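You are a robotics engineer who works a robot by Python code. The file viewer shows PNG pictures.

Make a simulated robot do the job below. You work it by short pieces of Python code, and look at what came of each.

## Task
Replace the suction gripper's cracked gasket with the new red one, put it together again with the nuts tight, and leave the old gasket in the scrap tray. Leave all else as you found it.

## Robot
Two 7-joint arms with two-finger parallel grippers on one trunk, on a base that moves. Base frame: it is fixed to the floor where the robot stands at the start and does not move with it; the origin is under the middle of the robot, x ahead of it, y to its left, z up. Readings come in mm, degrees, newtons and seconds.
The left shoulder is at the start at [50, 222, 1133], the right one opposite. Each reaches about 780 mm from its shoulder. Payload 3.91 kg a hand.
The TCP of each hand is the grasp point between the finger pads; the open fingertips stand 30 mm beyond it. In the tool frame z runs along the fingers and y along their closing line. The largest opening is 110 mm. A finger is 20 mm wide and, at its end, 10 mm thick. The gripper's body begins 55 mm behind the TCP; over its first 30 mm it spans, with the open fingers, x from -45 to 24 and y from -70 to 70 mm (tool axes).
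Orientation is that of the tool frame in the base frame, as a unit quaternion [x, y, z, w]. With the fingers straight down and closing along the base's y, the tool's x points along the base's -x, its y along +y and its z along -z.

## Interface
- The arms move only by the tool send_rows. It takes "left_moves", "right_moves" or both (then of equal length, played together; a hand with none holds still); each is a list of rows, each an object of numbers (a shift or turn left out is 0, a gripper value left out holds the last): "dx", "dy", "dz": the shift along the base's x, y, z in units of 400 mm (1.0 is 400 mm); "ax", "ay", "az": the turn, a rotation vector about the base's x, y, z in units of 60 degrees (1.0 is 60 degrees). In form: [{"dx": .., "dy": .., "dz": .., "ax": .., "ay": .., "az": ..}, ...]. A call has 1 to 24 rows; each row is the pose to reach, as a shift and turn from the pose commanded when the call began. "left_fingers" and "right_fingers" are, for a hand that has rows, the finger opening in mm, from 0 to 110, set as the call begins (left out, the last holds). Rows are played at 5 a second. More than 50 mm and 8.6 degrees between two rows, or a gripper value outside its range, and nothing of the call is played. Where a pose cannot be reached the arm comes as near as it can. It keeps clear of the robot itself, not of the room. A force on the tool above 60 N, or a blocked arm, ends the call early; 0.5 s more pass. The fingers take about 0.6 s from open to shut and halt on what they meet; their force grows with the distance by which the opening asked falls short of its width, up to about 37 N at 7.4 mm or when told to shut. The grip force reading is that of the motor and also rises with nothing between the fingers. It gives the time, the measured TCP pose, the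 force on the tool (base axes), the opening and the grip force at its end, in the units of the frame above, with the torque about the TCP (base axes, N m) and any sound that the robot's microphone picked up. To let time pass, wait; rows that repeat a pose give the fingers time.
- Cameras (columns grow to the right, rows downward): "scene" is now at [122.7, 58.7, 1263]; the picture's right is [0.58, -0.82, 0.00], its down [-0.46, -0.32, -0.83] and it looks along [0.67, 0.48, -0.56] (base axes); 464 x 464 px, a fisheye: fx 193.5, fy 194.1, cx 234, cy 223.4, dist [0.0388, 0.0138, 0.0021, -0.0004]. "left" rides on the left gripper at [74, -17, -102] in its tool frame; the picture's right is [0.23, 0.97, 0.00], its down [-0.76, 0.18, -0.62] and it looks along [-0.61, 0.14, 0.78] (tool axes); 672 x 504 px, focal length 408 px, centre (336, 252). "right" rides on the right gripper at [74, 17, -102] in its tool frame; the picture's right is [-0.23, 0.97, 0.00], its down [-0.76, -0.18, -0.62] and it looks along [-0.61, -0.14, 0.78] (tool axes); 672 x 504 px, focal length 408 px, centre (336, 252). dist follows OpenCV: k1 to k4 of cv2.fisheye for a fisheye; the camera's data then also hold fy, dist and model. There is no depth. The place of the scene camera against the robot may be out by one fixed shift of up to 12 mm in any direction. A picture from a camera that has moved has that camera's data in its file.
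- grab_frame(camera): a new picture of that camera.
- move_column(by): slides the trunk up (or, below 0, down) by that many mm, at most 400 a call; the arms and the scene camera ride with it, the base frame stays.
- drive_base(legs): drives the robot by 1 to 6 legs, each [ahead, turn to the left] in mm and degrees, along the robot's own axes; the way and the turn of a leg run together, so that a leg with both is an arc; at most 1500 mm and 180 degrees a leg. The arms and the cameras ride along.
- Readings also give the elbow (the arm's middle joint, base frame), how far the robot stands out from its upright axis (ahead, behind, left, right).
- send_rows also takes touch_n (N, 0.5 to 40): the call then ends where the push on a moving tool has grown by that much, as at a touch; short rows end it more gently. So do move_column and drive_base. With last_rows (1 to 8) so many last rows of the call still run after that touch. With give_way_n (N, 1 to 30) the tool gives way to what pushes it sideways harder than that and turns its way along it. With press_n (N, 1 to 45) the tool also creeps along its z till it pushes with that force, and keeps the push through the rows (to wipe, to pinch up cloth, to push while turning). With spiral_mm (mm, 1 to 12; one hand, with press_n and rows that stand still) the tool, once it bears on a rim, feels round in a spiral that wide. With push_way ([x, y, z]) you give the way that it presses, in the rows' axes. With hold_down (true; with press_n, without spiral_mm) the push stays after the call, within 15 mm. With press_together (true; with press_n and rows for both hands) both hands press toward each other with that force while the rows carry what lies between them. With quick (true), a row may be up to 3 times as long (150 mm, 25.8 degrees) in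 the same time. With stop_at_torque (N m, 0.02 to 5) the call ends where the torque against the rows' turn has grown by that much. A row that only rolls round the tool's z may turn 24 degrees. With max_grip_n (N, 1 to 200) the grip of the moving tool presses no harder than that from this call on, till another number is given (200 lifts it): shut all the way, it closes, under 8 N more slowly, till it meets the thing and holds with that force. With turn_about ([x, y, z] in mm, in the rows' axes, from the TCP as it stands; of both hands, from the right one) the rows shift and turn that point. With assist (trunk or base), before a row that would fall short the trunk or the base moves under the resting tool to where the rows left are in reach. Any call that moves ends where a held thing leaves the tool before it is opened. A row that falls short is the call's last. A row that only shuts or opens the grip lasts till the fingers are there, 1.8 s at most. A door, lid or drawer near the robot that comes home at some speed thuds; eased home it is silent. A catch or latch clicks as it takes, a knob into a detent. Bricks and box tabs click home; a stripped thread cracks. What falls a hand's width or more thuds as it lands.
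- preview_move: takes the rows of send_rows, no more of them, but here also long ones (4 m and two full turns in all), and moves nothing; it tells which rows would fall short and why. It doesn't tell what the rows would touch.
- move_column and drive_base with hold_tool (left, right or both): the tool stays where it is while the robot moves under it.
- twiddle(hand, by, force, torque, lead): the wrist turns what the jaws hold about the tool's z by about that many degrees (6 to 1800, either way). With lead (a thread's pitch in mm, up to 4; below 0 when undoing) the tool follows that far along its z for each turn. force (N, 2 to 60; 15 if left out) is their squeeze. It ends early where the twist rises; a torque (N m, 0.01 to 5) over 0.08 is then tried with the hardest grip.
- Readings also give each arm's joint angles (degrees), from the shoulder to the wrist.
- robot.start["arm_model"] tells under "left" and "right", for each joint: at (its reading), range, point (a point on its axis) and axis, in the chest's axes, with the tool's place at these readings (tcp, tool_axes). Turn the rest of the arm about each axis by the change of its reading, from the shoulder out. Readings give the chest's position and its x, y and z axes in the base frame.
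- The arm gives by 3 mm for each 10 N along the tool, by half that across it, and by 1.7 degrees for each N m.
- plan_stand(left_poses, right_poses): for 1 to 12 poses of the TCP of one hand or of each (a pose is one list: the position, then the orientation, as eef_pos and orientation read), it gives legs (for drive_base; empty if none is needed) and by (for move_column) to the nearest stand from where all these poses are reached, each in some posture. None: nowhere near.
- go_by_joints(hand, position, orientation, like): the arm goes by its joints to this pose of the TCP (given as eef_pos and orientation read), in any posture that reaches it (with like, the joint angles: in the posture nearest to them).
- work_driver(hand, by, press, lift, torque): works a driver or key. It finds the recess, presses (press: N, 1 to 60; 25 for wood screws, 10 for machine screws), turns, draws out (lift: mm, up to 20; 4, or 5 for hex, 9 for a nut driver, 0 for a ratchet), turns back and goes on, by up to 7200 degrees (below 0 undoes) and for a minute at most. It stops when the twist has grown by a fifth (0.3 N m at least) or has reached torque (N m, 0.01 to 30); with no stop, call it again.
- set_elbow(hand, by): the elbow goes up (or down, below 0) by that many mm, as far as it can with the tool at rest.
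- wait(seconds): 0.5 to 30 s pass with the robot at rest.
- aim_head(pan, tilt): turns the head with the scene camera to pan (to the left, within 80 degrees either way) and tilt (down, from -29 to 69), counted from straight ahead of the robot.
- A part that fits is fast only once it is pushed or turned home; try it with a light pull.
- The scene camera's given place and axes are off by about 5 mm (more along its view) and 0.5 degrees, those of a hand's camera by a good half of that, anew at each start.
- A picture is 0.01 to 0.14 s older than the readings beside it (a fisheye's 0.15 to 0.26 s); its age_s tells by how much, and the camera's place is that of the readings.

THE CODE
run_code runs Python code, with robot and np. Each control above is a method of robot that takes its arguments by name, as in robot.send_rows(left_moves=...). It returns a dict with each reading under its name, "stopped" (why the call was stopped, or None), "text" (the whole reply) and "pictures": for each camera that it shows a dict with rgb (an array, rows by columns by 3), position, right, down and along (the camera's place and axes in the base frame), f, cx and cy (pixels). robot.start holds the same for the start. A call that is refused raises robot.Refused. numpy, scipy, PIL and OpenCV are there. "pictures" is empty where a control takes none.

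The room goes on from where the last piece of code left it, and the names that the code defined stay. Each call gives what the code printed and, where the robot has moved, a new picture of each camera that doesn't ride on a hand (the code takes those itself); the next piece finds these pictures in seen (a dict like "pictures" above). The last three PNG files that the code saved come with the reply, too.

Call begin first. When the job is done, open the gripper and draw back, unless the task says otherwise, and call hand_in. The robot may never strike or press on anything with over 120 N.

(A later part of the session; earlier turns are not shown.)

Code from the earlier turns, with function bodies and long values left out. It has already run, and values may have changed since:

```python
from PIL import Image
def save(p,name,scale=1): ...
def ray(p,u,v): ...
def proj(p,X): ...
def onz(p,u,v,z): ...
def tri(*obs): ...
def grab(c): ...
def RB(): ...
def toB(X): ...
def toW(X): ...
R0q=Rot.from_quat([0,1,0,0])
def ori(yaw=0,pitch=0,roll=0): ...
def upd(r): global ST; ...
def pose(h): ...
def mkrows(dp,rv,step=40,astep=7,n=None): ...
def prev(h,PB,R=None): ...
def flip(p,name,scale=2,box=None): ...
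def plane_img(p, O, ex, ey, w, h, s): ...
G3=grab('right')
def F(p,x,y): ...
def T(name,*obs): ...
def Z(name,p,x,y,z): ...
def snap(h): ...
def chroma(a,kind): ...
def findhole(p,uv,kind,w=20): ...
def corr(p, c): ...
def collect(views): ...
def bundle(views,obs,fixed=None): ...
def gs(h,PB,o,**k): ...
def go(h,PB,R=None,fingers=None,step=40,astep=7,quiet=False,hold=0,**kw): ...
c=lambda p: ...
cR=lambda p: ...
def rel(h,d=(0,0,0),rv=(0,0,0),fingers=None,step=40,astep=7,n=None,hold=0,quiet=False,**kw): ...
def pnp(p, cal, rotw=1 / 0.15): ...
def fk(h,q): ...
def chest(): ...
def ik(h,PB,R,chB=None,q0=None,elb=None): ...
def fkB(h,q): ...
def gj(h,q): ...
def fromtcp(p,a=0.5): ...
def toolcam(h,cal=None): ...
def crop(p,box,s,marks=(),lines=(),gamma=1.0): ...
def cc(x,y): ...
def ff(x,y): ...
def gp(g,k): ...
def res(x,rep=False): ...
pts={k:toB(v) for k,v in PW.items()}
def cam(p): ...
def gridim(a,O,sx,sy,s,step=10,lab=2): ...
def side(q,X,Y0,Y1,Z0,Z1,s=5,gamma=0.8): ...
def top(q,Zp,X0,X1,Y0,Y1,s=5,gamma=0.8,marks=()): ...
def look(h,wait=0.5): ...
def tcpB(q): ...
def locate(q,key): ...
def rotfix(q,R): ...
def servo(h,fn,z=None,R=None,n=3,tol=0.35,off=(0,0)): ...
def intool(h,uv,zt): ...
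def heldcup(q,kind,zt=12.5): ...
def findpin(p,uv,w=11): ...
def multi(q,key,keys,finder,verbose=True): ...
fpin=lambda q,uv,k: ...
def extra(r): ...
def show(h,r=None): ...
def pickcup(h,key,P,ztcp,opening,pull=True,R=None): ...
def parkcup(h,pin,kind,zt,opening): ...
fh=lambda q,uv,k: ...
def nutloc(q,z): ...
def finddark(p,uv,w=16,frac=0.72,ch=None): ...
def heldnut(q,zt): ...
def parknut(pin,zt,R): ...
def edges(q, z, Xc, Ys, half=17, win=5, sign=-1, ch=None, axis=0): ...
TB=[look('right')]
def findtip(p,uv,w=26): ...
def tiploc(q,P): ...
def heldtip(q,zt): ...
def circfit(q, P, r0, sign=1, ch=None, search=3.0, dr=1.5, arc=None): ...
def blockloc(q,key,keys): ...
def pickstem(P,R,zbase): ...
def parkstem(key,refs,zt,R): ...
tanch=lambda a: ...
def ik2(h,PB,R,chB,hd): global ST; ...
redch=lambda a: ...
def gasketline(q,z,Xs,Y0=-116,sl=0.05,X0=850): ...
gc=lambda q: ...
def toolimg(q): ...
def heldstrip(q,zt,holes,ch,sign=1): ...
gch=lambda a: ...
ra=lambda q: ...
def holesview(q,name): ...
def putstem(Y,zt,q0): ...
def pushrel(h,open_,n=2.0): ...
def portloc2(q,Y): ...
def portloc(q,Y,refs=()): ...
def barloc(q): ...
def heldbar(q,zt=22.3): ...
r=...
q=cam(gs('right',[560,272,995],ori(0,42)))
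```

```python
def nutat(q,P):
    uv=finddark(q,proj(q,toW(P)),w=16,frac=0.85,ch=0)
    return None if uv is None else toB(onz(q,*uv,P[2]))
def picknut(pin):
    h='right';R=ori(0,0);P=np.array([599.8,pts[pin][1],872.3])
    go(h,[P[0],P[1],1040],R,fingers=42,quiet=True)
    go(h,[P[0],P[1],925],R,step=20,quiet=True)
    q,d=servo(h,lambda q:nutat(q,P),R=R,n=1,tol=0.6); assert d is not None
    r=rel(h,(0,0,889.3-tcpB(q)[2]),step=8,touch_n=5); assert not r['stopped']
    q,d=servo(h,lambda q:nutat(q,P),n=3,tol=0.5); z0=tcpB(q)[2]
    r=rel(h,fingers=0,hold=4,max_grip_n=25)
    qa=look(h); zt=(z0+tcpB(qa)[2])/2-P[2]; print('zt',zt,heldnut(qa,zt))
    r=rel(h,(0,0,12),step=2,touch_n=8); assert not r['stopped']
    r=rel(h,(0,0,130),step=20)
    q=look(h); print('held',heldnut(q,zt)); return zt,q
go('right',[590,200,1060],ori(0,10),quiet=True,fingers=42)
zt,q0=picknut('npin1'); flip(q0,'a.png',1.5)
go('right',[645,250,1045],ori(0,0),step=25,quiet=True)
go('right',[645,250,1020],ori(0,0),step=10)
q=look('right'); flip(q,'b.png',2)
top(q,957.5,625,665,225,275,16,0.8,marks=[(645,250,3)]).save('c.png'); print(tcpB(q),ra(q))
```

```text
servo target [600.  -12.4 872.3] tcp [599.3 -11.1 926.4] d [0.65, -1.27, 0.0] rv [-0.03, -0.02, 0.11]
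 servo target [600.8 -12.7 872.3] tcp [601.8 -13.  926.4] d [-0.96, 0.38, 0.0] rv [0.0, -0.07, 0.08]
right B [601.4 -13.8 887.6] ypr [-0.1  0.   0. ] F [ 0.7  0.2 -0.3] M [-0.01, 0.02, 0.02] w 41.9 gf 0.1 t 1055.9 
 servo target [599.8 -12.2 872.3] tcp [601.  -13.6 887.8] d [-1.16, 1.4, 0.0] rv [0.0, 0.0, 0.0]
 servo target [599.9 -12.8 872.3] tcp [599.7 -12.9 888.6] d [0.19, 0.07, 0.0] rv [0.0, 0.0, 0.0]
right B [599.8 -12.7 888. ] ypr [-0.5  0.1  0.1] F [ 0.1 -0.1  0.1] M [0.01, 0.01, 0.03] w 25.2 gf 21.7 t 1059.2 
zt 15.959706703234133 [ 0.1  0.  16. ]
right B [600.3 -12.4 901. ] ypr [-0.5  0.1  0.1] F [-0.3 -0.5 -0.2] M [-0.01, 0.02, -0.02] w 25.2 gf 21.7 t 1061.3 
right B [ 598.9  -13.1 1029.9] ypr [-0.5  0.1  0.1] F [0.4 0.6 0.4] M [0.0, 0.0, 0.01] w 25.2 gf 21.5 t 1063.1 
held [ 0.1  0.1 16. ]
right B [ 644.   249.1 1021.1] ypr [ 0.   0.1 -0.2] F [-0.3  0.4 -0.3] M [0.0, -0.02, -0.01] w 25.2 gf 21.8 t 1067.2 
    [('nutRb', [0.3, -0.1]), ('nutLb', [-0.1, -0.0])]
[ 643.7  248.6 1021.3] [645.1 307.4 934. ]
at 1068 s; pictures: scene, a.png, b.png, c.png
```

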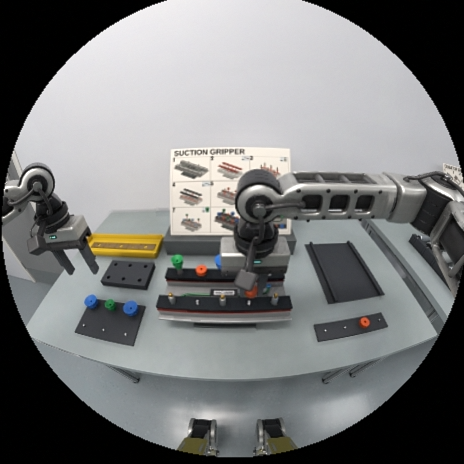

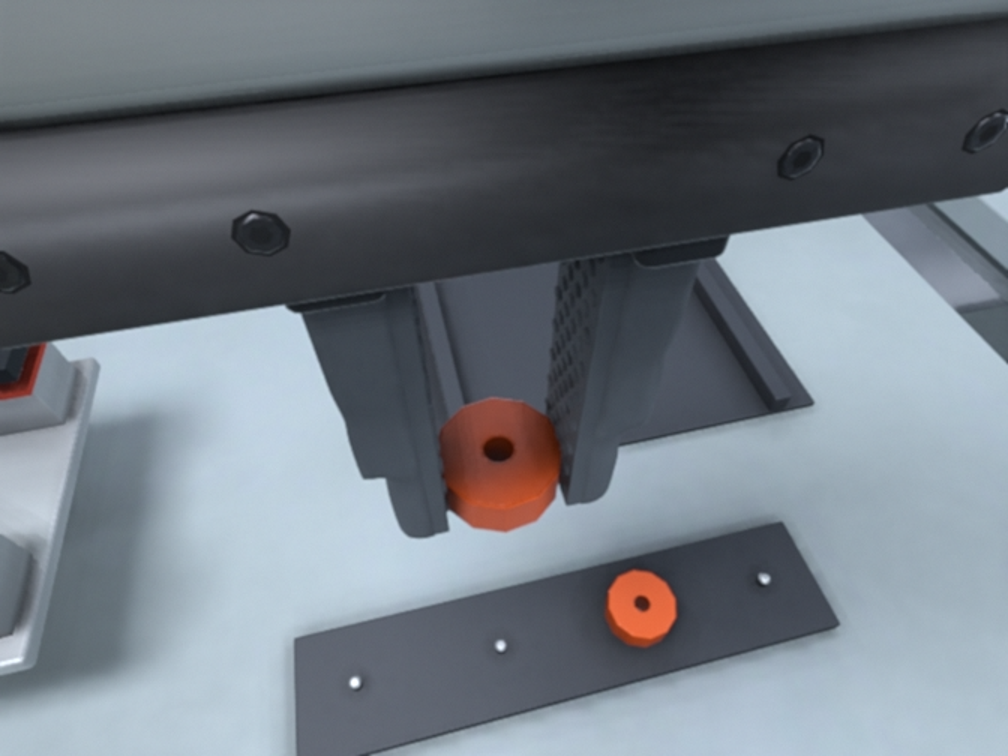

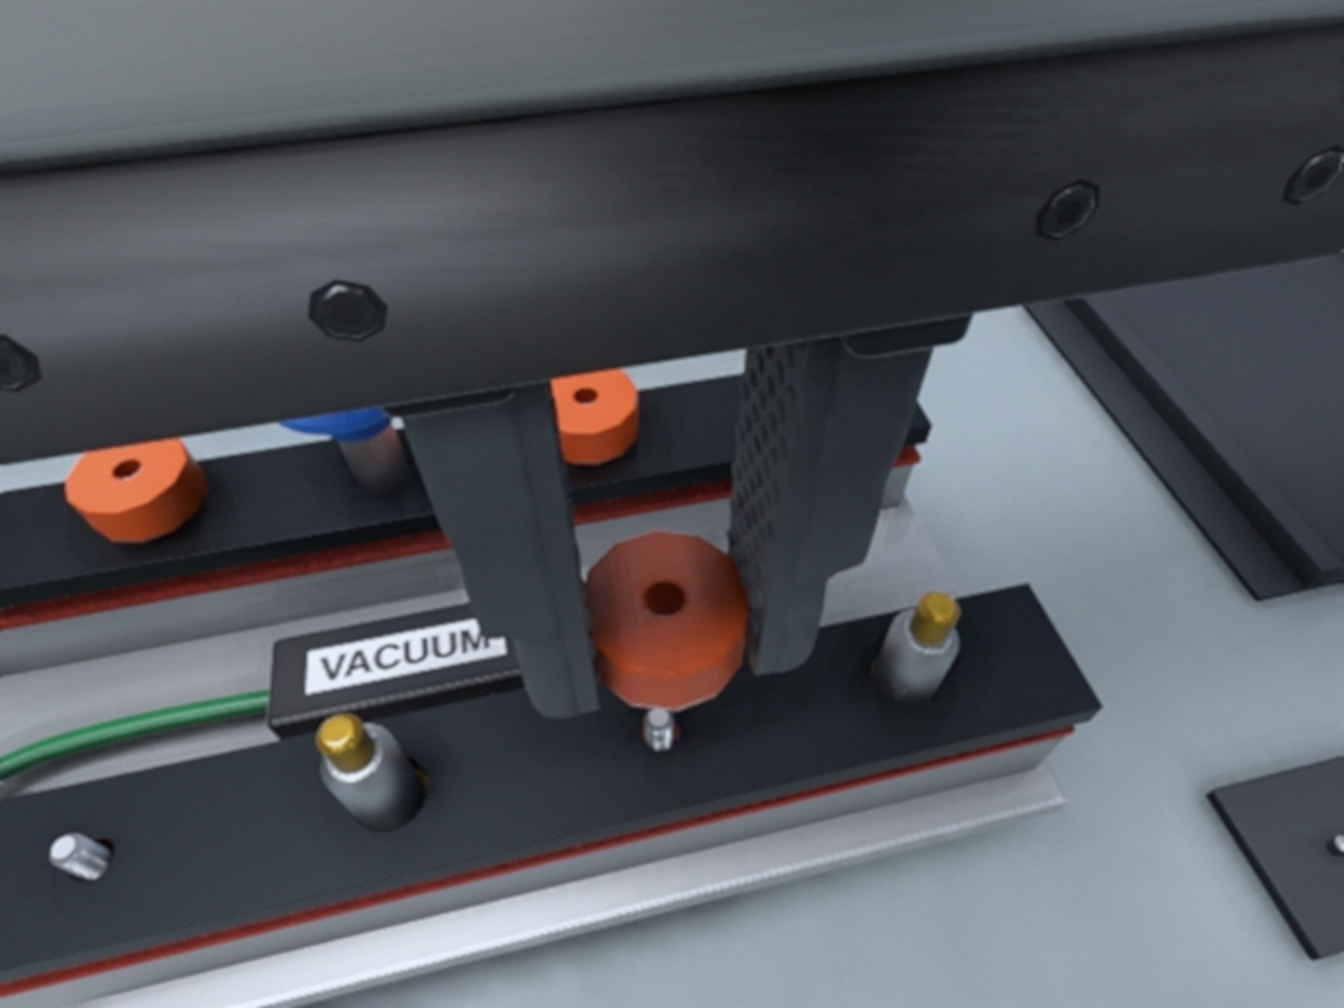

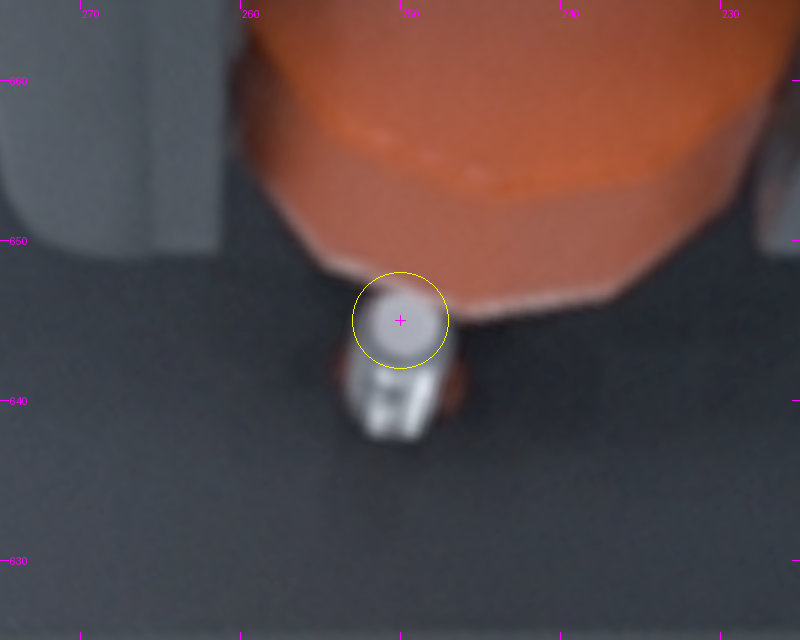

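```python
def studref(q,S,Ys):
    return [(y,tiploc(q,[645,y,976])) for y in Ys],np.array(S,float)
def studloc(q,ref):
    L,S=ref; ds=[]
    for y,t0 in L:
        t=tiploc(q,[645,y,976])
        if t is not None and t0 is not None: ds.append(t-t0)
    print('   ',[d[:2].round(1).tolist() for d in ds])
    return None if not ds else S+np.mean(ds,0)
ref=studref(q,[644.8,249.7,957.5],[192.5,307.5]); print(ref)
rel('right',(1.1,1.0,997-tcpB(q)[2]),step=6,touch_n=4)
q,d=servo('right',lambda q:studloc(q,ref),off=(0.1,-0.1),R=ori(0,0),n=3,tol=0.5)
r=rel('right',(0,0,-16),step=1,touch_n=4)
q=look('right'); print(tcpB(q),studloc(q,ref),heldnut(q,zt)); flip(q,'a.png',2,(136,40,536,380))
```

```text
([(192.5, array([645. , 193.1, 976. ])), (307.5, array([645.4, 307.5, 976. ]))], array([644.8, 249.7, 957.5]))
right B [645.1 251.4 997.4] ypr [ 0.  -0.1  0.2] F [ 0.2 -0.9 -1.2] M [0.02, -0.01, -0.01] w 25.2 gf 21.3 t 1069.3 
    [[1.1, 0.5], [1.0, 0.5]]
 servo target [645.8 250.2 957.5] tcp [645.8 251.  997.4] d [0.18, -0.89, 0.0] rv [-0.12, 0.06, 0.02]
    [[-0.1, 0.4], [-0.3, 0.3]]
 servo target [644.6 250.  957.5] tcp [644.4 249.8 997.4] d [0.23, 0.1, 0.0] rv [-0.15, 0.05, -0.04]
right B [644.4 250.6 986.1] ypr [ 0.1 -0.2  0.3] F [1.1 3.5 0.5] M [-0.02, 0.02, 0.0] w 25.2 gf 21.3 t 1074.1 STOP stopped in row 14 (right hand): the force on the tool changed by as much as was asked; the comm
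    [[0.5, -0.3], [0.2, 0.3]]
[644.9 249.8 986.1] [645.2 249.7 957.5] [-0.1 -0.  16. ]
at 1075 s; pictures: scene, a.png
```

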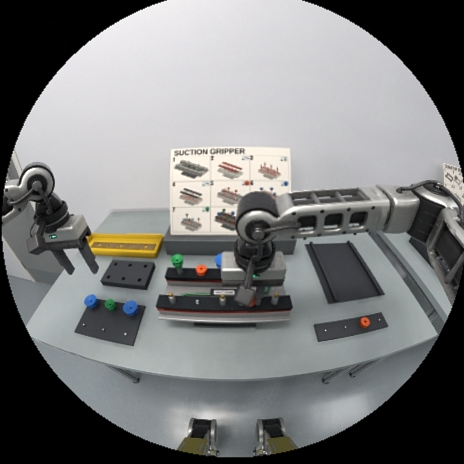

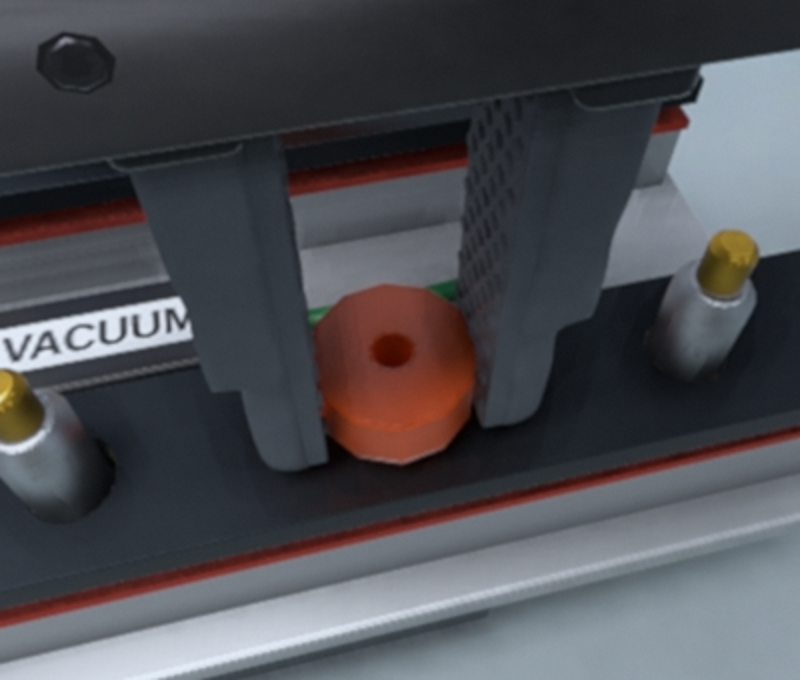

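```python
def relieve(h,n=2):
    for i in range(n):
        r=upd(robot.wait(seconds=0.6)); Fm=toB(r[h+'_mean force'])
        if np.linalg.norm(Fm[:2])<1.2: break
        rel(h,np.r_[Fm[:2]*0.17,0],quiet=True)
    show(h)
relieve('right')
r=rel('right',(0,0,0),(0,0,-200),astep=10,press_n=4)
q=look('right'); show('right'); print(tcpB(q),heldnut(q,zt)); flip(q,'a.png',2,(136,40,536,380))
r=rel('right',(0,0,2),hold=3)
r=rel('right',(0,0,-1.5),hold=3)
```

```text
right B [644.5 250.7 986.1] ypr [ 0.1 -0.1  0.2] F [0.2 0.1 0.4] M [0.03, -0.02, -0.01] w 25.2 gf 21.4 t 1076.4 
right B [645.8 249.8 985. ] ypr [159.8   0.    0.3] F [3.  2.  2.8] M [-0.01, 0.01, 0.02] w 25.2 gf 21.2 t 1080.9 
right B [645.8 249.8 985. ] ypr [159.7   0.    0.3] F [2.7 1.  3.5] M [-0.04, 0.08, 0.04] w 25.2 gf 22.2 t 1081.4 
[645.9 249.4 984.9] [-0.1 -0.  16. ]
right B [645.7 249.7 985. ] ypr [159.7   0.    0.3] F [ 3.   2.8 -0.9] M [-0.04, 0.0, 0.0] w 25.2 gf 22.0 t 1082.2 
right B [645.8 249.8 985. ] ypr [159.9   0.    0.2] F [0.8 0.9 0.9] M [-0.02, 0.02, -0.06] w 25.2 gf 21.7 t 1083.3
at 1083 s; pictures: scene, a.png
```

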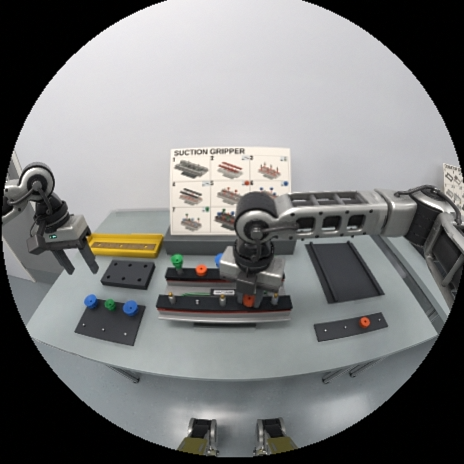

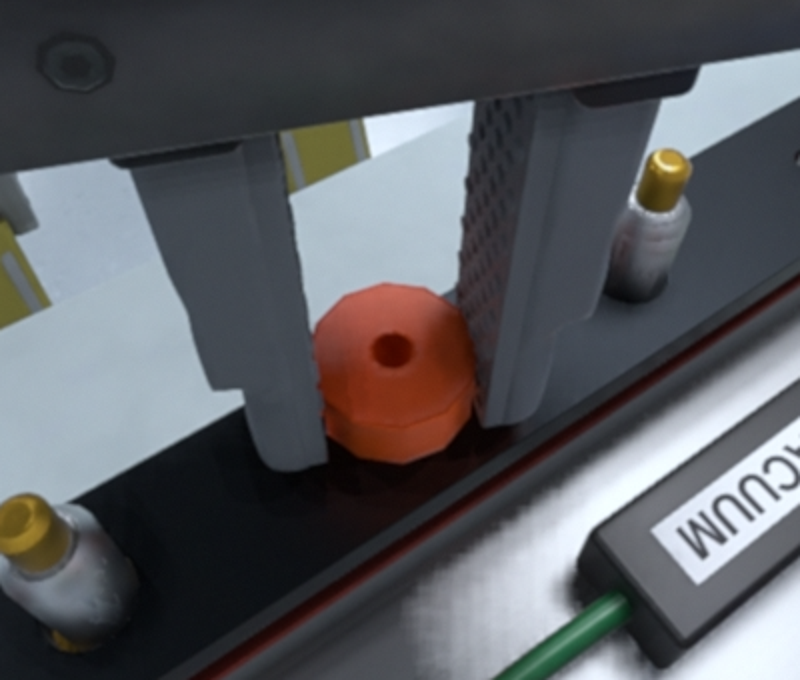

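```python
r=rel('right',(0.3,0.3,2.5),hold=3); caught=r['right_mean force'][2]<-2.5
r=rel('right',(0,0,-2.3),hold=2)
if caught:
    rel('right',fingers=42,hold=3,quiet=True)
    rel('right',(0,0,0),(0,0,110),astep=8)
    q=look('right'); print(tcpB(q),heldnut(q,zt))
    q,d=servo('right',lambda q:nutat(q,[645,250,968.6]),R=ori(-90,0),z=985.5,n=2,tol=0.6)
    r=upd(robot.twiddle(hand='right',by=900,force=20,lead=1.0)); show('right'); extra(r)
    q=look('right'); flip(q,'b.png',2,(136,40,536,380)); print(tcpB(q),heldnut(q,17))
```

```text
right B [645.9 249.8 985.1] ypr [159.9   0.    0.2] F [-0.2  0.8 -5.1] M [-0.01, -0.03, -0.02] w 25.2 gf 21.3 t 1084.2 
right B [645.9 249.8 985. ] ypr [159.9   0.    0.2] F [-0.9 -0.6  0.7] M [-0.04, 0.0, -0.03] w 25.2 gf 21.5 t 1084.9 
right B [644.3 250.9 984.6] ypr [-89.6  -0.2   0.1] F [0.2 1.1 0. ] M [0.04, 0.01, 0.01] w 42.1 gf 0.2 t 1089.4 
[644.6 250.7 984.6] [-0.3 -0.2 16. ]
 servo target [644.6 250.4 968.6] tcp [644.6 250.7 984.6] d [-0.03, -0.31, 0.85] rv [0.15, 0.15, -0.26]
right B [644.8 250.1 979.9] ypr [-90.5  -1.1   0.5] F [ 0.  -0.1  0.3] M [-0.02, -0.04, 0.01] w 42.0 gf 0.1 t 1144.8 
  TEXT: ['fingers rolled: 900.0', 'strokes: 7']
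[645.9 249.9 980.2] [-1.7 -1.3 17. ]
at 1145 s; pictures: scene, b.png
```

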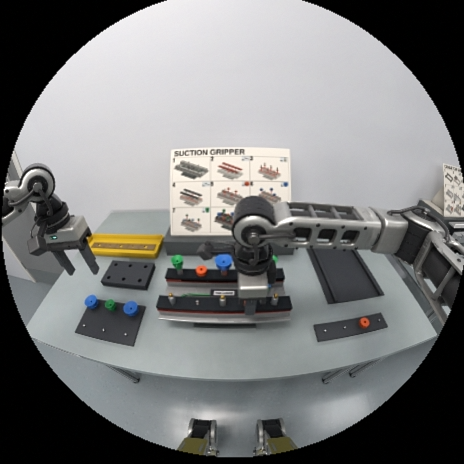

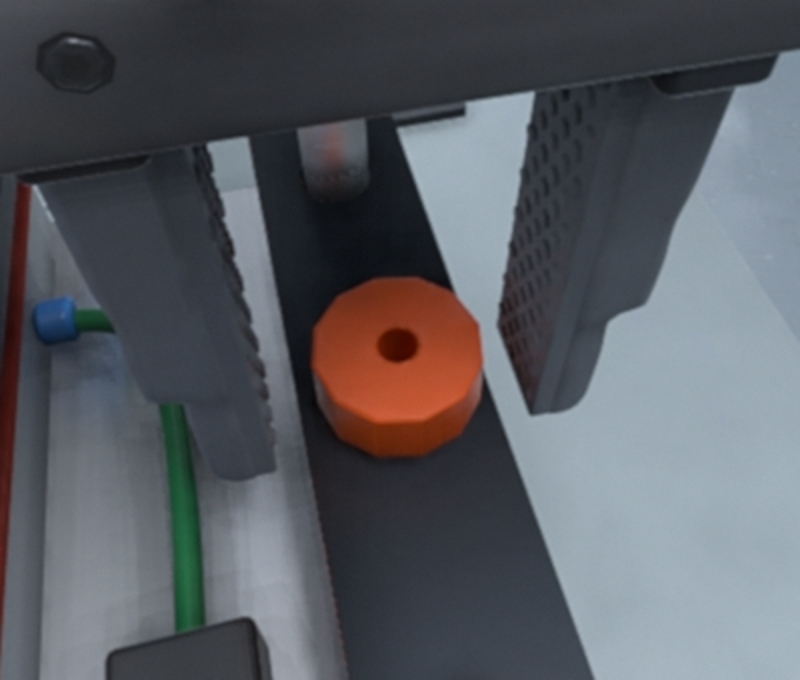

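```python
q,d=servo('right',lambda q:nutat(q,[645,250,966.3]),R=ori(-90,0),z=983.3,n=3,tol=0.6)
r=upd(robot.twiddle(hand='right',by=900,force=20,lead=1.0)); show('right'); extra(r)
q=look('right'); flip(q,'b.png',2,(136,40,536,380)); print(tcpB(q),heldnut(q,17))
```

```text
servo target [645.3 249.9 966.3] tcp [645.9 249.9 980.2] d [-0.61, -0.02, 3.13] rv [1.05, 0.61, 0.5]
 servo target [645.  250.  966.3] tcp [644.6 250.9 984.1] d [0.37, -0.94, -0.81] rv [-0.23, -0.24, -0.28]
 servo target [645.6 249.1 966.3] tcp [645.7 248.7 983.5] d [-0.08, 0.36, -0.2] rv [0.32, -0.21, 0.2]
right B [645.3 249.6 982.6] ypr [-121.6   -0.4    0.1] F [-0.  -0.1 -0.2] M [0.0, 0.01, -0.01] w 41.8 gf 0.0 t 1194.4 STOP it turns too hard, or the strokes slip, at about 0.41 N m
  TEXT: ['fingers rolled: 414.0', 'strokes: 7', 'stopped: it turns too hard, or the strokes slip, at about 0.41 N m']
[645.4 249.2 982.4] [ 0.1 -0.  17. ]
at 1195 s; pictures: scene, b.png
```

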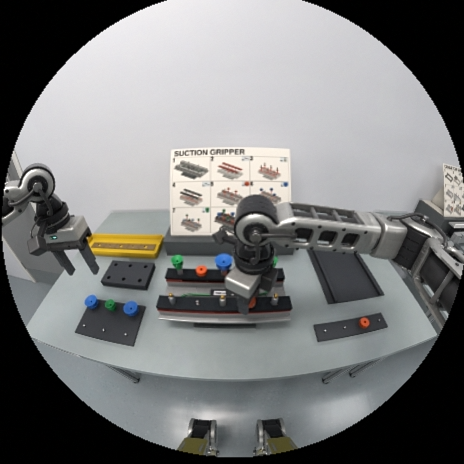

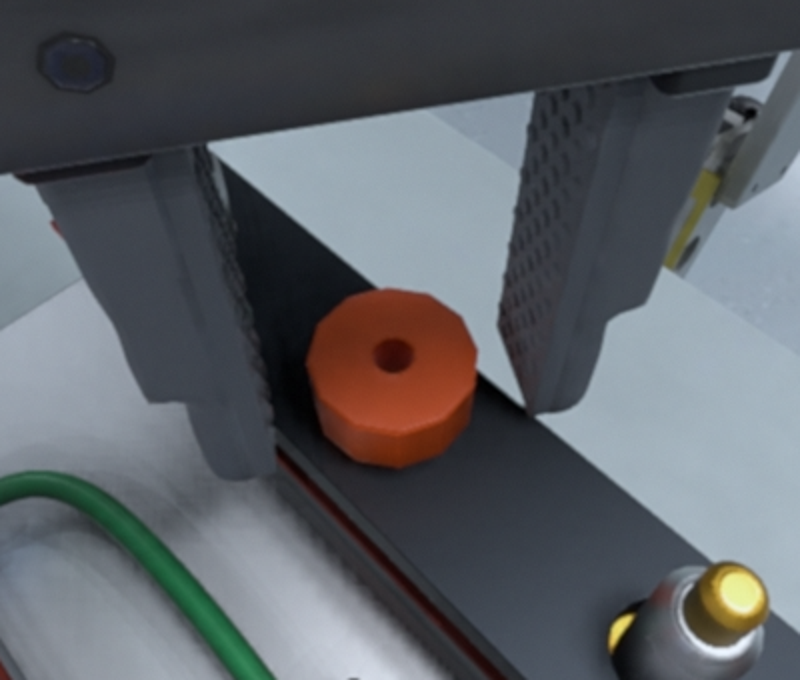

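```python
rel('right',(0,0,60),step=12,quiet=True)
go('right',[620,150,1060],ori(-30,0),quiet=True)
zt,q0=picknut('npin2')
go('right',[620,100,1050],ori(0,0),step=30,quiet=True)
go('right',[645,365,1045],ori(0,0),step=25,quiet=True)
go('right',[645,365,1023],ori(0,0),step=10)
q=look('right'); flip(q,'b.png',2)
top(q,957.5,625,665,340,390,16,0.8,marks=[(645,365,3)]).save('c.png'); print(tcpB(q),ra(q))
```

```text
servo target [600.3 -71.5 872.3] tcp [602.1 -70.5 924.4] d [-1.83, -1.01, 0.0] rv [0.17, 0.12, -0.32]
 servo target [600.1 -72.  872.3] tcp [601.  -72.3 924.5] d [-0.87, 0.34, 0.0] rv [-0.34, 0.09, 0.25]
right B [602.  -71.4 889.6] ypr [-0.2 -0.2  0.3] F [0.3 0.4 0.6] M [-0.02, -0.02, -0.01] w 41.8 gf 0.0 t 1206.2 
 servo target [600.1 -71.2 872.3] tcp [601.6 -71.4 889.5] d [-1.5, 0.23, 0.0] rv [0.0, 0.0, 0.0]
 servo target [600.8 -72.6 872.3] tcp [600.2 -72.1 890.1] d [0.58, -0.49, 0.0] rv [0.0, 0.0, 0.0]
 servo target [600.7 -72.6 872.3] tcp [600.3 -72.1 890.2] d [0.36, -0.52, 0.0] rv [0.0, 0.0, 0.0]
 servo target [599.5 -72.7 872.3] tcp [599.  -73.2 890.1] d [0.44, 0.52, 0.0] rv [0.0, 0.0, 0.0]
right B [600.  -73.2 889.1] ypr [-0.2 -0.   0.3] F [0. 0. 0.] M [0.01, 0.01, -0.01] w 25.2 gf 21.5 t 1211.4 
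zt 17.345037838875328 [ 0.2 -0.1 17.3]
right B [599.  -72.6 901. ] ypr [-0.2 -0.   0.3] F [ 0.4  0.2 -0.1] M [-0.02, 0.02, 0.03] w 25.2 gf 21.6 t 1213.6 
right B [ 600.3  -72.5 1031.1] ypr [-0.2 -0.2  0.3] F [-0.1  0.1  1.2] M [-0.01, -0.02, -0.03] w 25.2 gf 20.9 t 1215.4 
held [ 0.1  0.  17.3]
right B [ 645.2  365.8 1020.6] ypr [0.1 0.  0. ] F [-0.4  0.2 -0.2] M [0.01, -0.03, -0.02] w 25.2 gf 21.8 t 1221.1 
    [('nutRb', [-0.1, 0.9]), ('nutLb', [0.3, 0.7])]
[ 645.5  366.  1020.6] [645.1 308.3 934. ]
at 1222 s; pictures: scene, b.png, c.png
```

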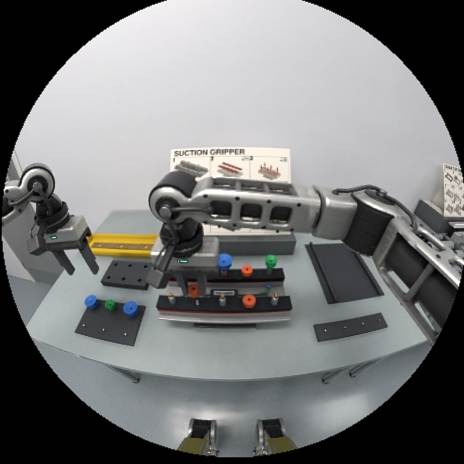

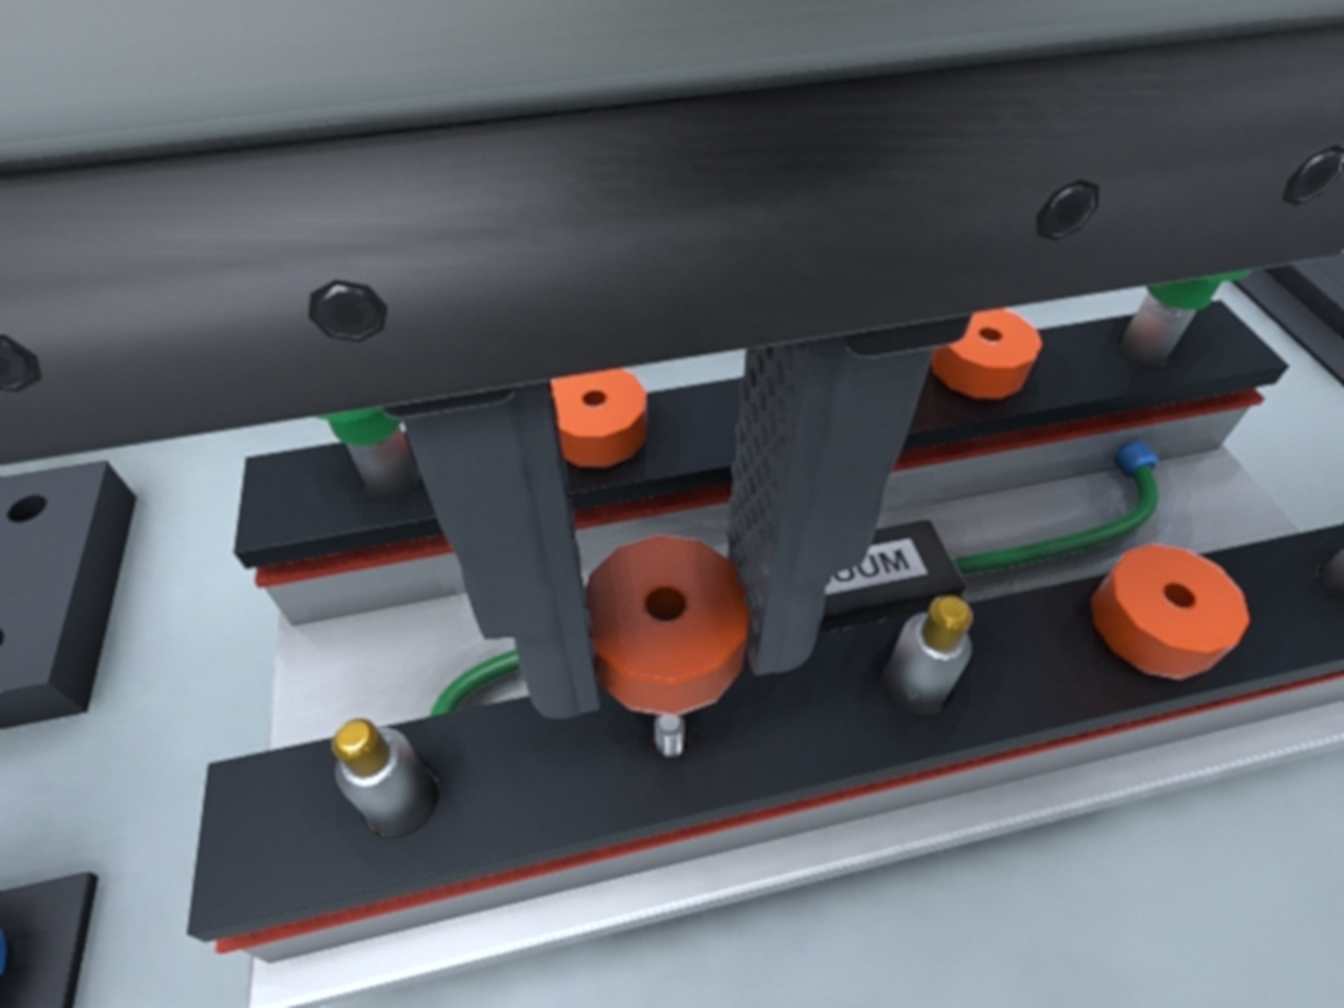

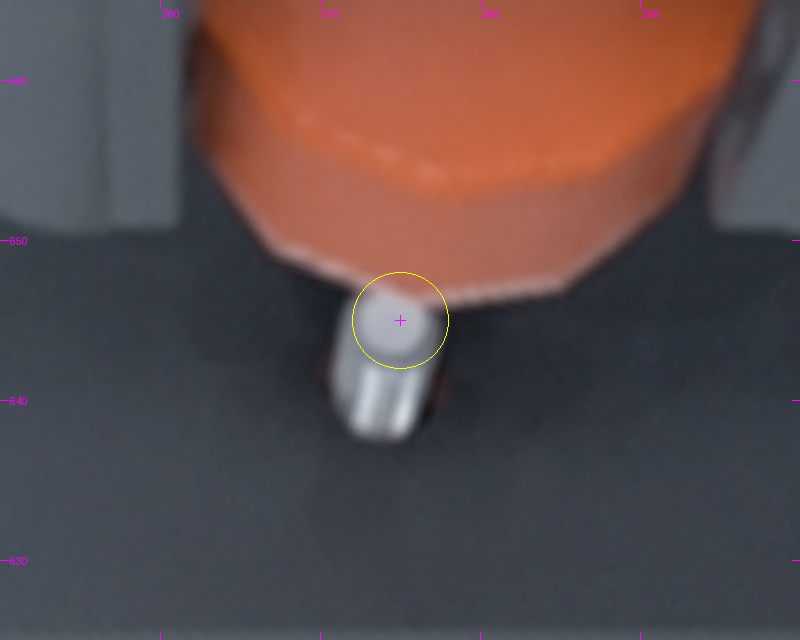

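```python
ref=studref(q,[645.1,365.4,957.5],[422.4,307.5]); print(ref)
rel('right',(-0.3,-0.6,998.5-tcpB(q)[2]),step=6,touch_n=4)
q,d=servo('right',lambda q:studloc(q,ref),off=(0.1,0),R=ori(0,0),n=3,tol=0.5)
r=rel('right',(0,0,-16),step=1,touch_n=4)
q=look('right'); zb=tcpB(q)[2]-zt-17; print('nut bottom',zb,studloc(q,ref)-tcpB(q),heldnut(q,zt))
if zb<954.8:
    relieve('right')
    r=rel('right',(0,0,0),(0,0,-200),astep=10,press_n=4)
    relieve('right')
    r=rel('right',(0,0,4),hold=3); caught=r['right_mean force'][2]<-2.5
    r=rel('right',(0,0,-2.5),hold=2); print(caught)
q=look('right'); flip(q,'a.png',2,(136,40,536,380))
```

```text
([(422.4, array([645.5, 422.5, 976. ])), (307.5, array([645.1, 309.2, 976. ]))], array([645.1, 365.4, 957.5]))
right B [644.2 364.6 997.8] ypr [0.1 0.  0. ] F [ 0.1 -0.9 -0.6] M [-0.01, 0.01, -0.01] w 25.2 gf 21.6 t 1222.8 
    [[-1.1, -0.8], [-1.0, 0.1]]
 servo target [644.1 365.1 957.5] tcp [643.7 364.1 998.1] d [0.47, 0.98, 0.0] rv [-0.07, -0.06, -0.07]
    [[0.4, -0.7], [0.5, -0.5]]
 servo target [645.6 364.8 957.5] tcp [645.8 364.8 998.9] d [-0.12, -0.04, 0.0] rv [-0.15, 0.01, -0.09]
right B [644.6 365.3 986.8] ypr [ 0.1 -0.   0.1] F [ 1.  -0.1  0.8] M [0.03, 0.0, 0.01] w 25.2 gf 21.4 t 1228.1 STOP stopped in row 16 (right hand): the force on the tool changed by as much as was asked; the comm
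    [[-0.5, -0.4], [-0.3, -0.5]]
nut bottom 951.7929464824895 [ -0.6  -0.3 -28.6] [ 0.1 -0.  17.3]
right B [644.6 365.3 986.8] ypr [ 0.1 -0.   0.1] F [ 0.5  0.3 -0. ] M [0.01, 0.02, 0.01] w 25.2 gf 22.1 t 1229.2 
right B [644.2 365.1 985. ] ypr [159.7   0.    0. ] F [-2.5  0.3  2.7] M [-0.01, 0.02, 0.01] w 25.2 gf 21.7 t 1233.6 
right B [644.1 365.1 985. ] ypr [159.7   0.    0. ] F [-0.   0.4  5.2] M [-0.05, 0.0, 0.06] w 25.2 gf 21.6 t 1235.1 
right B [644.2 365.1 985. ] ypr [159.7   0.    0. ] F [-0.7  1.1 -4.9] M [0.03, -0.02, -0.04] w 25.2 gf 21.6 t 1236.0 
right B [644.2 365.1 985. ] ypr [160.    0.1  -0. ] F [-2.3  1.5 -1.9] M [0.02, 0.01, -0.01] w 25.2 gf 21.6 t 1236.7 
True
at 1237 s; pictures: scene, a.png
```

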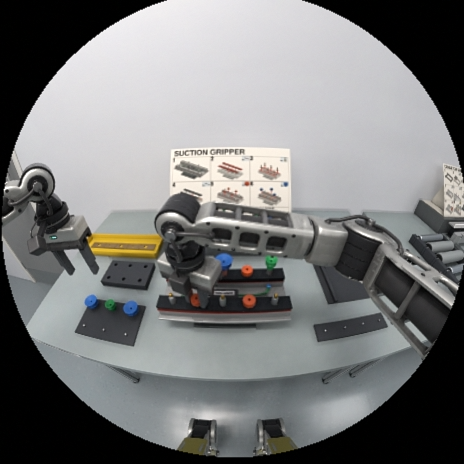

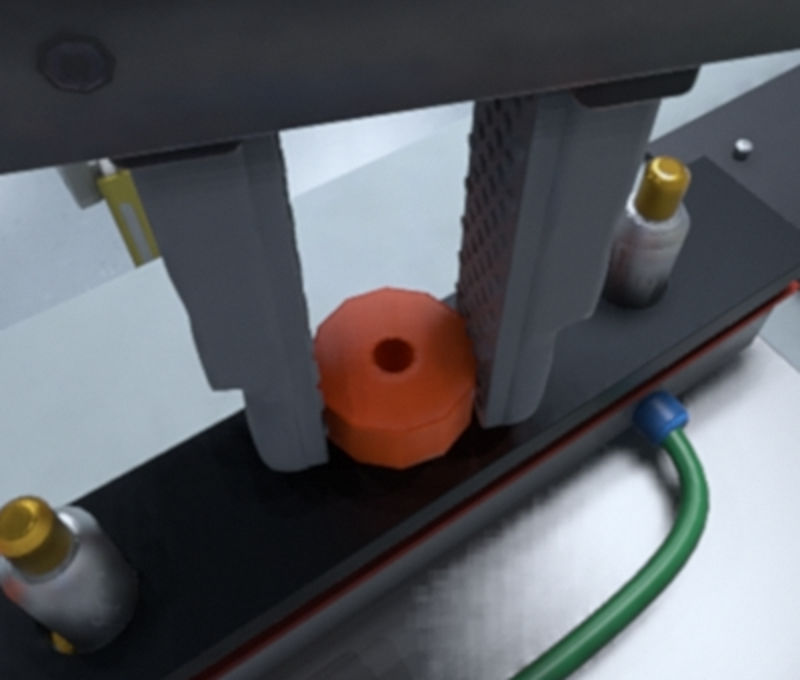

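```python
rel('right',fingers=42,hold=3,quiet=True)
rel('right',(0,0,0),(0,0,110),astep=8)
q,d=servo('right',lambda q:nutat(q,[645,365,968.4]),R=ori(-90,0),z=986,n=2,tol=0.6)
r=upd(robot.twiddle(hand='right',by=1080,force=20,lead=1.0)); show('right'); extra(r)
q=look('right'); flip(q,'b.png',2,(136,40,536,380)); print(tcpB(q),heldnut(q,17))
```

```text
right B [644.4 364.6 985.9] ypr [-90.1  -0.3  -0.4] F [-0.4 -0.4  0.1] M [0.04, 0.01, -0.01] w 42.1 gf 0.1 t 1241.7 
 servo target [645.7 364.6 968.4] tcp [645.6 364.6 986.1] d [0.04, -0.06, -0.13] rv [0.15, -0.17, 0.09]
right B [645.3 364.9 980.9] ypr [-90.8   0.1  -0.1] F [-0.1  0.1 -0.1] M [-0.01, 0.02, 0.02] w 41.8 gf 0.1 t 1307.0 
  TEXT: ['fingers rolled: 1080.0', 'strokes: 8']
[645.8 365.  980.4] [-1.3 -0.3 17. ]
at 1308 s; pictures: scene, b.png
```

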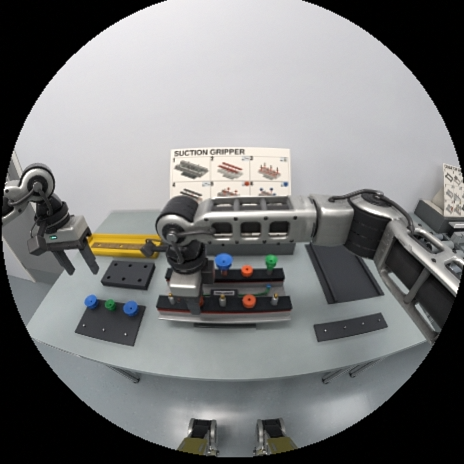

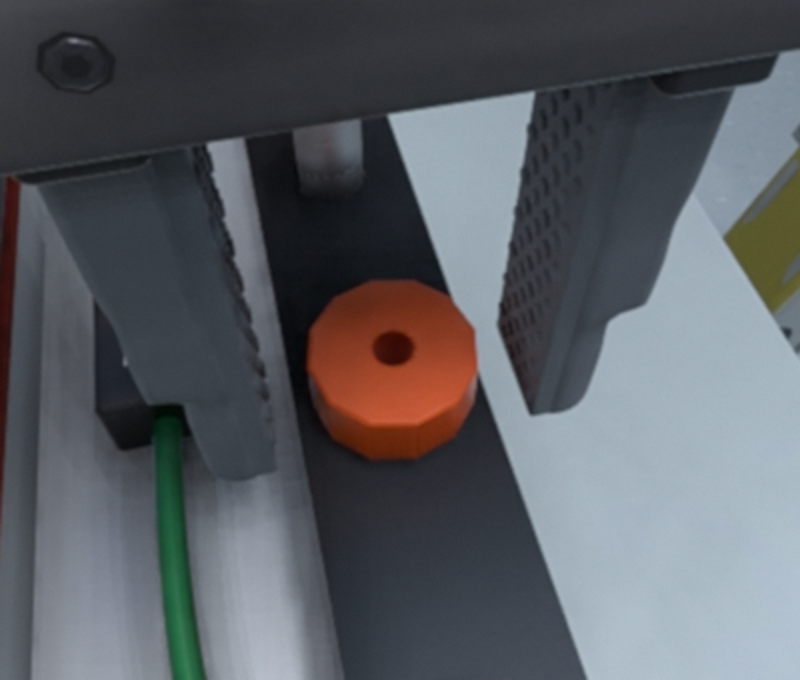

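```python
rel('right',(0,0,1.8),(0,0,90.8),astep=8,quiet=True)
q,d=servo('right',lambda q:nutat(q,[645,365,965.4]),R=ori(0,0),z=982.3,n=2,tol=0.6)
r=rel('right',fingers=0,hold=4,max_grip_n=200); relieve('right')
def turnstep(a,tq=0.5):
    r=rel('right',(0,0,-abs(a)/360),(0,0,a),astep=4,hold=2,quiet=True,stop_at_torque=tq)
    return r
ang=0
while ang<270:
    r=turnstep(-15,0.3); ang+=15
    p,R=pose('right'); yaw=(RB().inv()*R*R0q.inv()).as_euler('ZYX',degrees=True)[0]
    print(ang,round(yaw,1),'Mz',r['right_moment'][2],'F',toB(r['right_contact_force']),r['right_grip_width'])
    if r['stopped'] or abs(r['right_moment'][2])>0.3: break
```

```text
servo target [645.1 365.6 965.4] tcp [645.  364.7 982.5] d [0.11, 0.86, -0.22] rv [0.02, -0.02, -0.19]
 servo target [646.3 365.1 965.4] tcp [645.9 365.4 983. ] d [0.38, -0.26, -0.71] rv [0.01, -0.03, -0.2]
right B [645.3 365.3 982.8] ypr [ 0.2  0.  -0.1] F [ 0.1 -0.6  0. ] M [-0.05, 0.0, 0.01] w 27.0 gf 36.5 t 1313.1 
right B [645.3 365.3 982.8] ypr [ 0.2  0.  -0.1] F [-0.2 -0.6  0. ] M [-0.04, 0.02, -0.04] w 27.0 gf 37.3 t 1313.7 
15 -14.6 Mz 0.04 F [ 2.2 -2.   2.6] 27.0
30 -29.6 Mz 0.03 F [ 0.  -2.   1.4] 27.0
45 -44.5 Mz 0.01 F [-0.5 -5.3  0.5] 27.0
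60 -59.5 Mz 0.02 F [ 1.6 -5.3  2.8] 27.0
75 -74.8 Mz 0.02 F [ 0.2 -4.5  1.1] 27.0
90 -89.5 Mz 0.03 F [-0.7 -4.   1.1] 27.0
105 -104.6 Mz 0.03 F [ 0.3 -3.8 -0.2] 27.0
120 -119.6 Mz 0.05 F [-1.1 -3.5  0.6] 27.0
135 -134.4 Mz 0.03 F [-2.6 -4.3  0.7] 27.0
150 -149.5 Mz 0.06 F [-1.5 -3.   0.1] 27.0
165 -164.3 Mz 0.09 F [ 0.1 -3.7 -0.3] 27.0
180 -179.5 Mz 0.11 F [-2.3 -3.1  0.2] 27.0
195 165.5 Mz 0.09 F [-2.1 -3.4 -0.5] 27.0
210 150.5 Mz 0.11 F [-1.  -2.4  0.6] 27.0
225 135.9 Mz 0.09 F [-2.8 -0.8  0.2] 27.0
240 120.9 Mz 0.13 F [-2.6 -0.3 -0.6] 27.0
255 105.7 Mz 0.19 F [-3.1 -3.2 -0.1] 27.0
270 90.7 Mz 0.2 F [ 0.8  0.5 -0.2] 26.6
at 1337 s; pictures: scene
```

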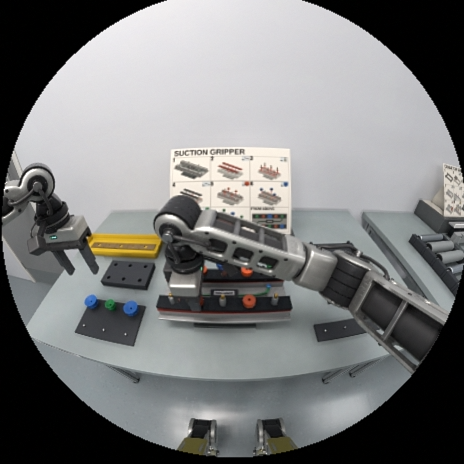

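```python
def regrip(P,ztcp,back):
    rel('right',fingers=42,hold=3,quiet=True)
    while abs(back)>0:
        a=np.clip(back,-150,150); rel('right',(0,0,0),(0,0,a),astep=8,quiet=True); back-=a
    q=look('right'); yaw=(RB().inv()*q['R']*R0q.inv()).as_euler('ZYX',degrees=True)[0]
    q,d=servo('right',lambda q:nutat(q,P),R=ori(yaw,0),z=ztcp,n=2,tol=0.6)
    rel('right',fingers=0,hold=4,max_grip_n=200,quiet=True); relieve('right')
    return q
def tighten(maxang,lim,st=8):
    ang=0
    while ang<maxang:
        r=turnstep(-st,0.4); ang+=st
        ms=[r['right_moment'][2]]+[robot.wait(seconds=0.5)['right_moment'][2] for i in range(1)]
        p,R=pose('right'); yaw=(RB().inv()*R*R0q.inv()).as_euler('ZYX',degrees=True)[0]
        print(ang,round(yaw,1),'Mz',ms,'F',toB(r['right_contact_force']),r['right_grip_width'])
        if r['stopped'] or np.mean(ms)>lim: break
qg=regrip([645,365,964.7],981.7,255); flip(qg,'a.png',2,(136,40,536,380))
tighten(160,0.45)
q=look('right'); flip(q,'b.png',2,(136,40,536,380))
```

```text
servo target [645.7 365.5 964.7] tcp [646.  366.8 982.5] d [-0.29, -1.29, -0.81] rv [0.31, -0.01, 0.02]
 servo target [645.3 365.1 964.7] tcp [645.8 365.  982.1] d [-0.52, 0.15, -0.36] rv [-0.26, -0.03, 0.08]
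right B [645.5 364.9 981.5] ypr [-14.8   0.1   0.2] F [ 0.1 -0.3  0.2] M [-0.03, 0.03, -0.03] w 25.3 gf 36.8 t 1349.5 
8 -22.5 Mz [0.08, 0.12] F [ 0.4 -0.5  0.6] 25.2
16 -30.4 Mz [0.1, 0.06] F [3.  0.1 0. ] 24.8
24 -38.2 Mz [0.15, 0.09] F [2.  0.2 0.4] 24.8
32 -46.3 Mz [0.11, 0.14] F [ 3.1 -0.2 -0.6] 24.8
40 -54.2 Mz [0.19, 0.14] F [ 3.2 -0.7  0.6] 24.8
48 -62.2 Mz [0.16, 0.12] F [ 3.4 -0.4  1. ] 24.8
56 -70.3 Mz [0.16, 0.08] F [0.6 0.  0. ] 24.8
64 -78.1 Mz [0.17, 0.14] F [ 0.8  0.8 -0.1] 24.8
72 -86.2 Mz [0.17, 0.1] F [0.  0.5 0.3] 24.8
80 -94.4 Mz [0.27, 0.15] F [ 0.9 -0.6  0.8] 24.8
88 -102.0 Mz [0.27, 0.18] F [0.5 0.2 0.1] 24.8
right B [643.5 365.5 980.8] ypr [-109.6   -0.1    0.2] F [ 0.3 -0.2  0.6] M [0.0, 0.08, -0.23] w 24.8 gf 36.1 t 1370.4 STOP stopped in row 3 (right hand): the torque grew by the amount asked; the commanded pose is now t
96 -109.6 Mz [-0.23, -0.16] F [ 0.3 -0.2  0.6] 24.8
at 1371 s; pictures: scene, a.png, b.png
```

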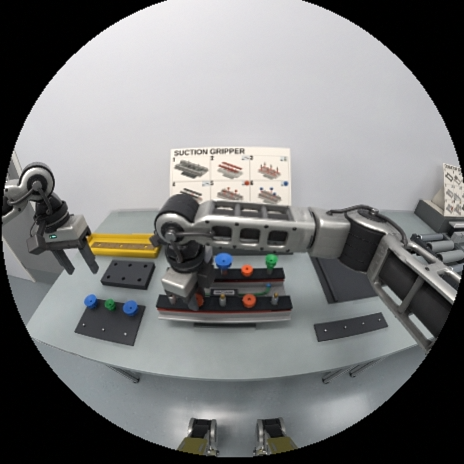

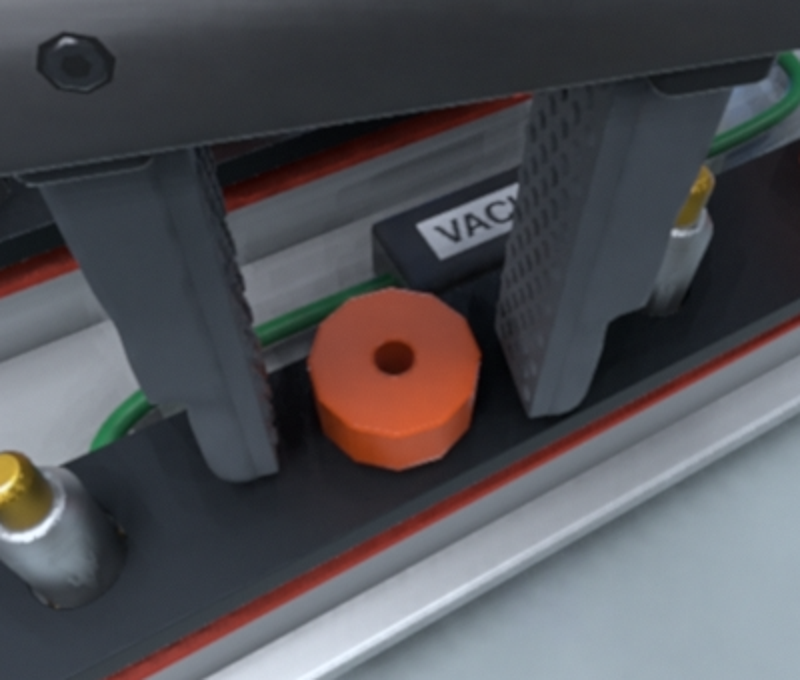

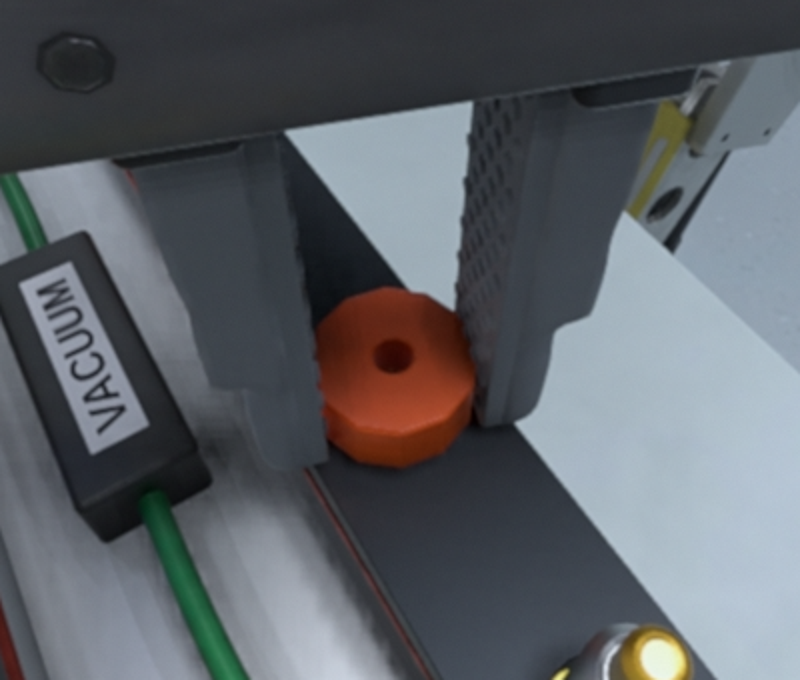

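```python
def fine(maxn,lim,st=1.0):
    for i in range(maxn):
        r=rel('right',(0,0,0),(0,0,-st),n=2,hold=1,quiet=True)
        ms=[r['right_moment'][2]]+[robot.wait(seconds=0.5)['right_moment'][2] for i in range(1)]
        p,R=pose('right'); yaw=(RB().inv()*R*R0q.inv()).as_euler('ZYX',degrees=True)[0]
        print(i+1,round(yaw,1),'Mz',ms,'F',toB(r['right_contact_force']),r['right_grip_width'])
        if r['stopped'] or max(ms)>lim: break
fine(14,0.55)
q=look('right'); flip(q,'b.png',2,(136,40,536,380))
```

```text
1 -109.5 Mz [0.35, 0.25] F [-0.2 -2.4  0.8] 24.8
2 -110.2 Mz [0.41, 0.26] F [-0.4 -2.8 -0.1] 24.8
3 -111.4 Mz [0.43, 0.19] F [-0.  -1.5  0.3] 24.8
4 -112.2 Mz [0.31, 0.12] F [0.3 0.4 0. ] 24.8
5 -113.2 Mz [0.42, 0.26] F [0.  0.  0.6] 24.8
6 -114.2 Mz [0.42, 0.25] F [-0.3 -3.   0.6] 24.8
7 -115.2 Mz [0.34, 0.23] F [-2.1  0.1  0.3] 24.8
8 -116.1 Mz [0.38, 0.27] F [-0.8 -1.1  0.5] 24.8
9 -117.3 Mz [0.36, 0.23] F [0.4 0.4 0.5] 24.8
10 -117.9 Mz [0.62, 0.62] F [-0.1  0.   0.4] 24.8
at 1384 s; pictures: scene, b.png
```

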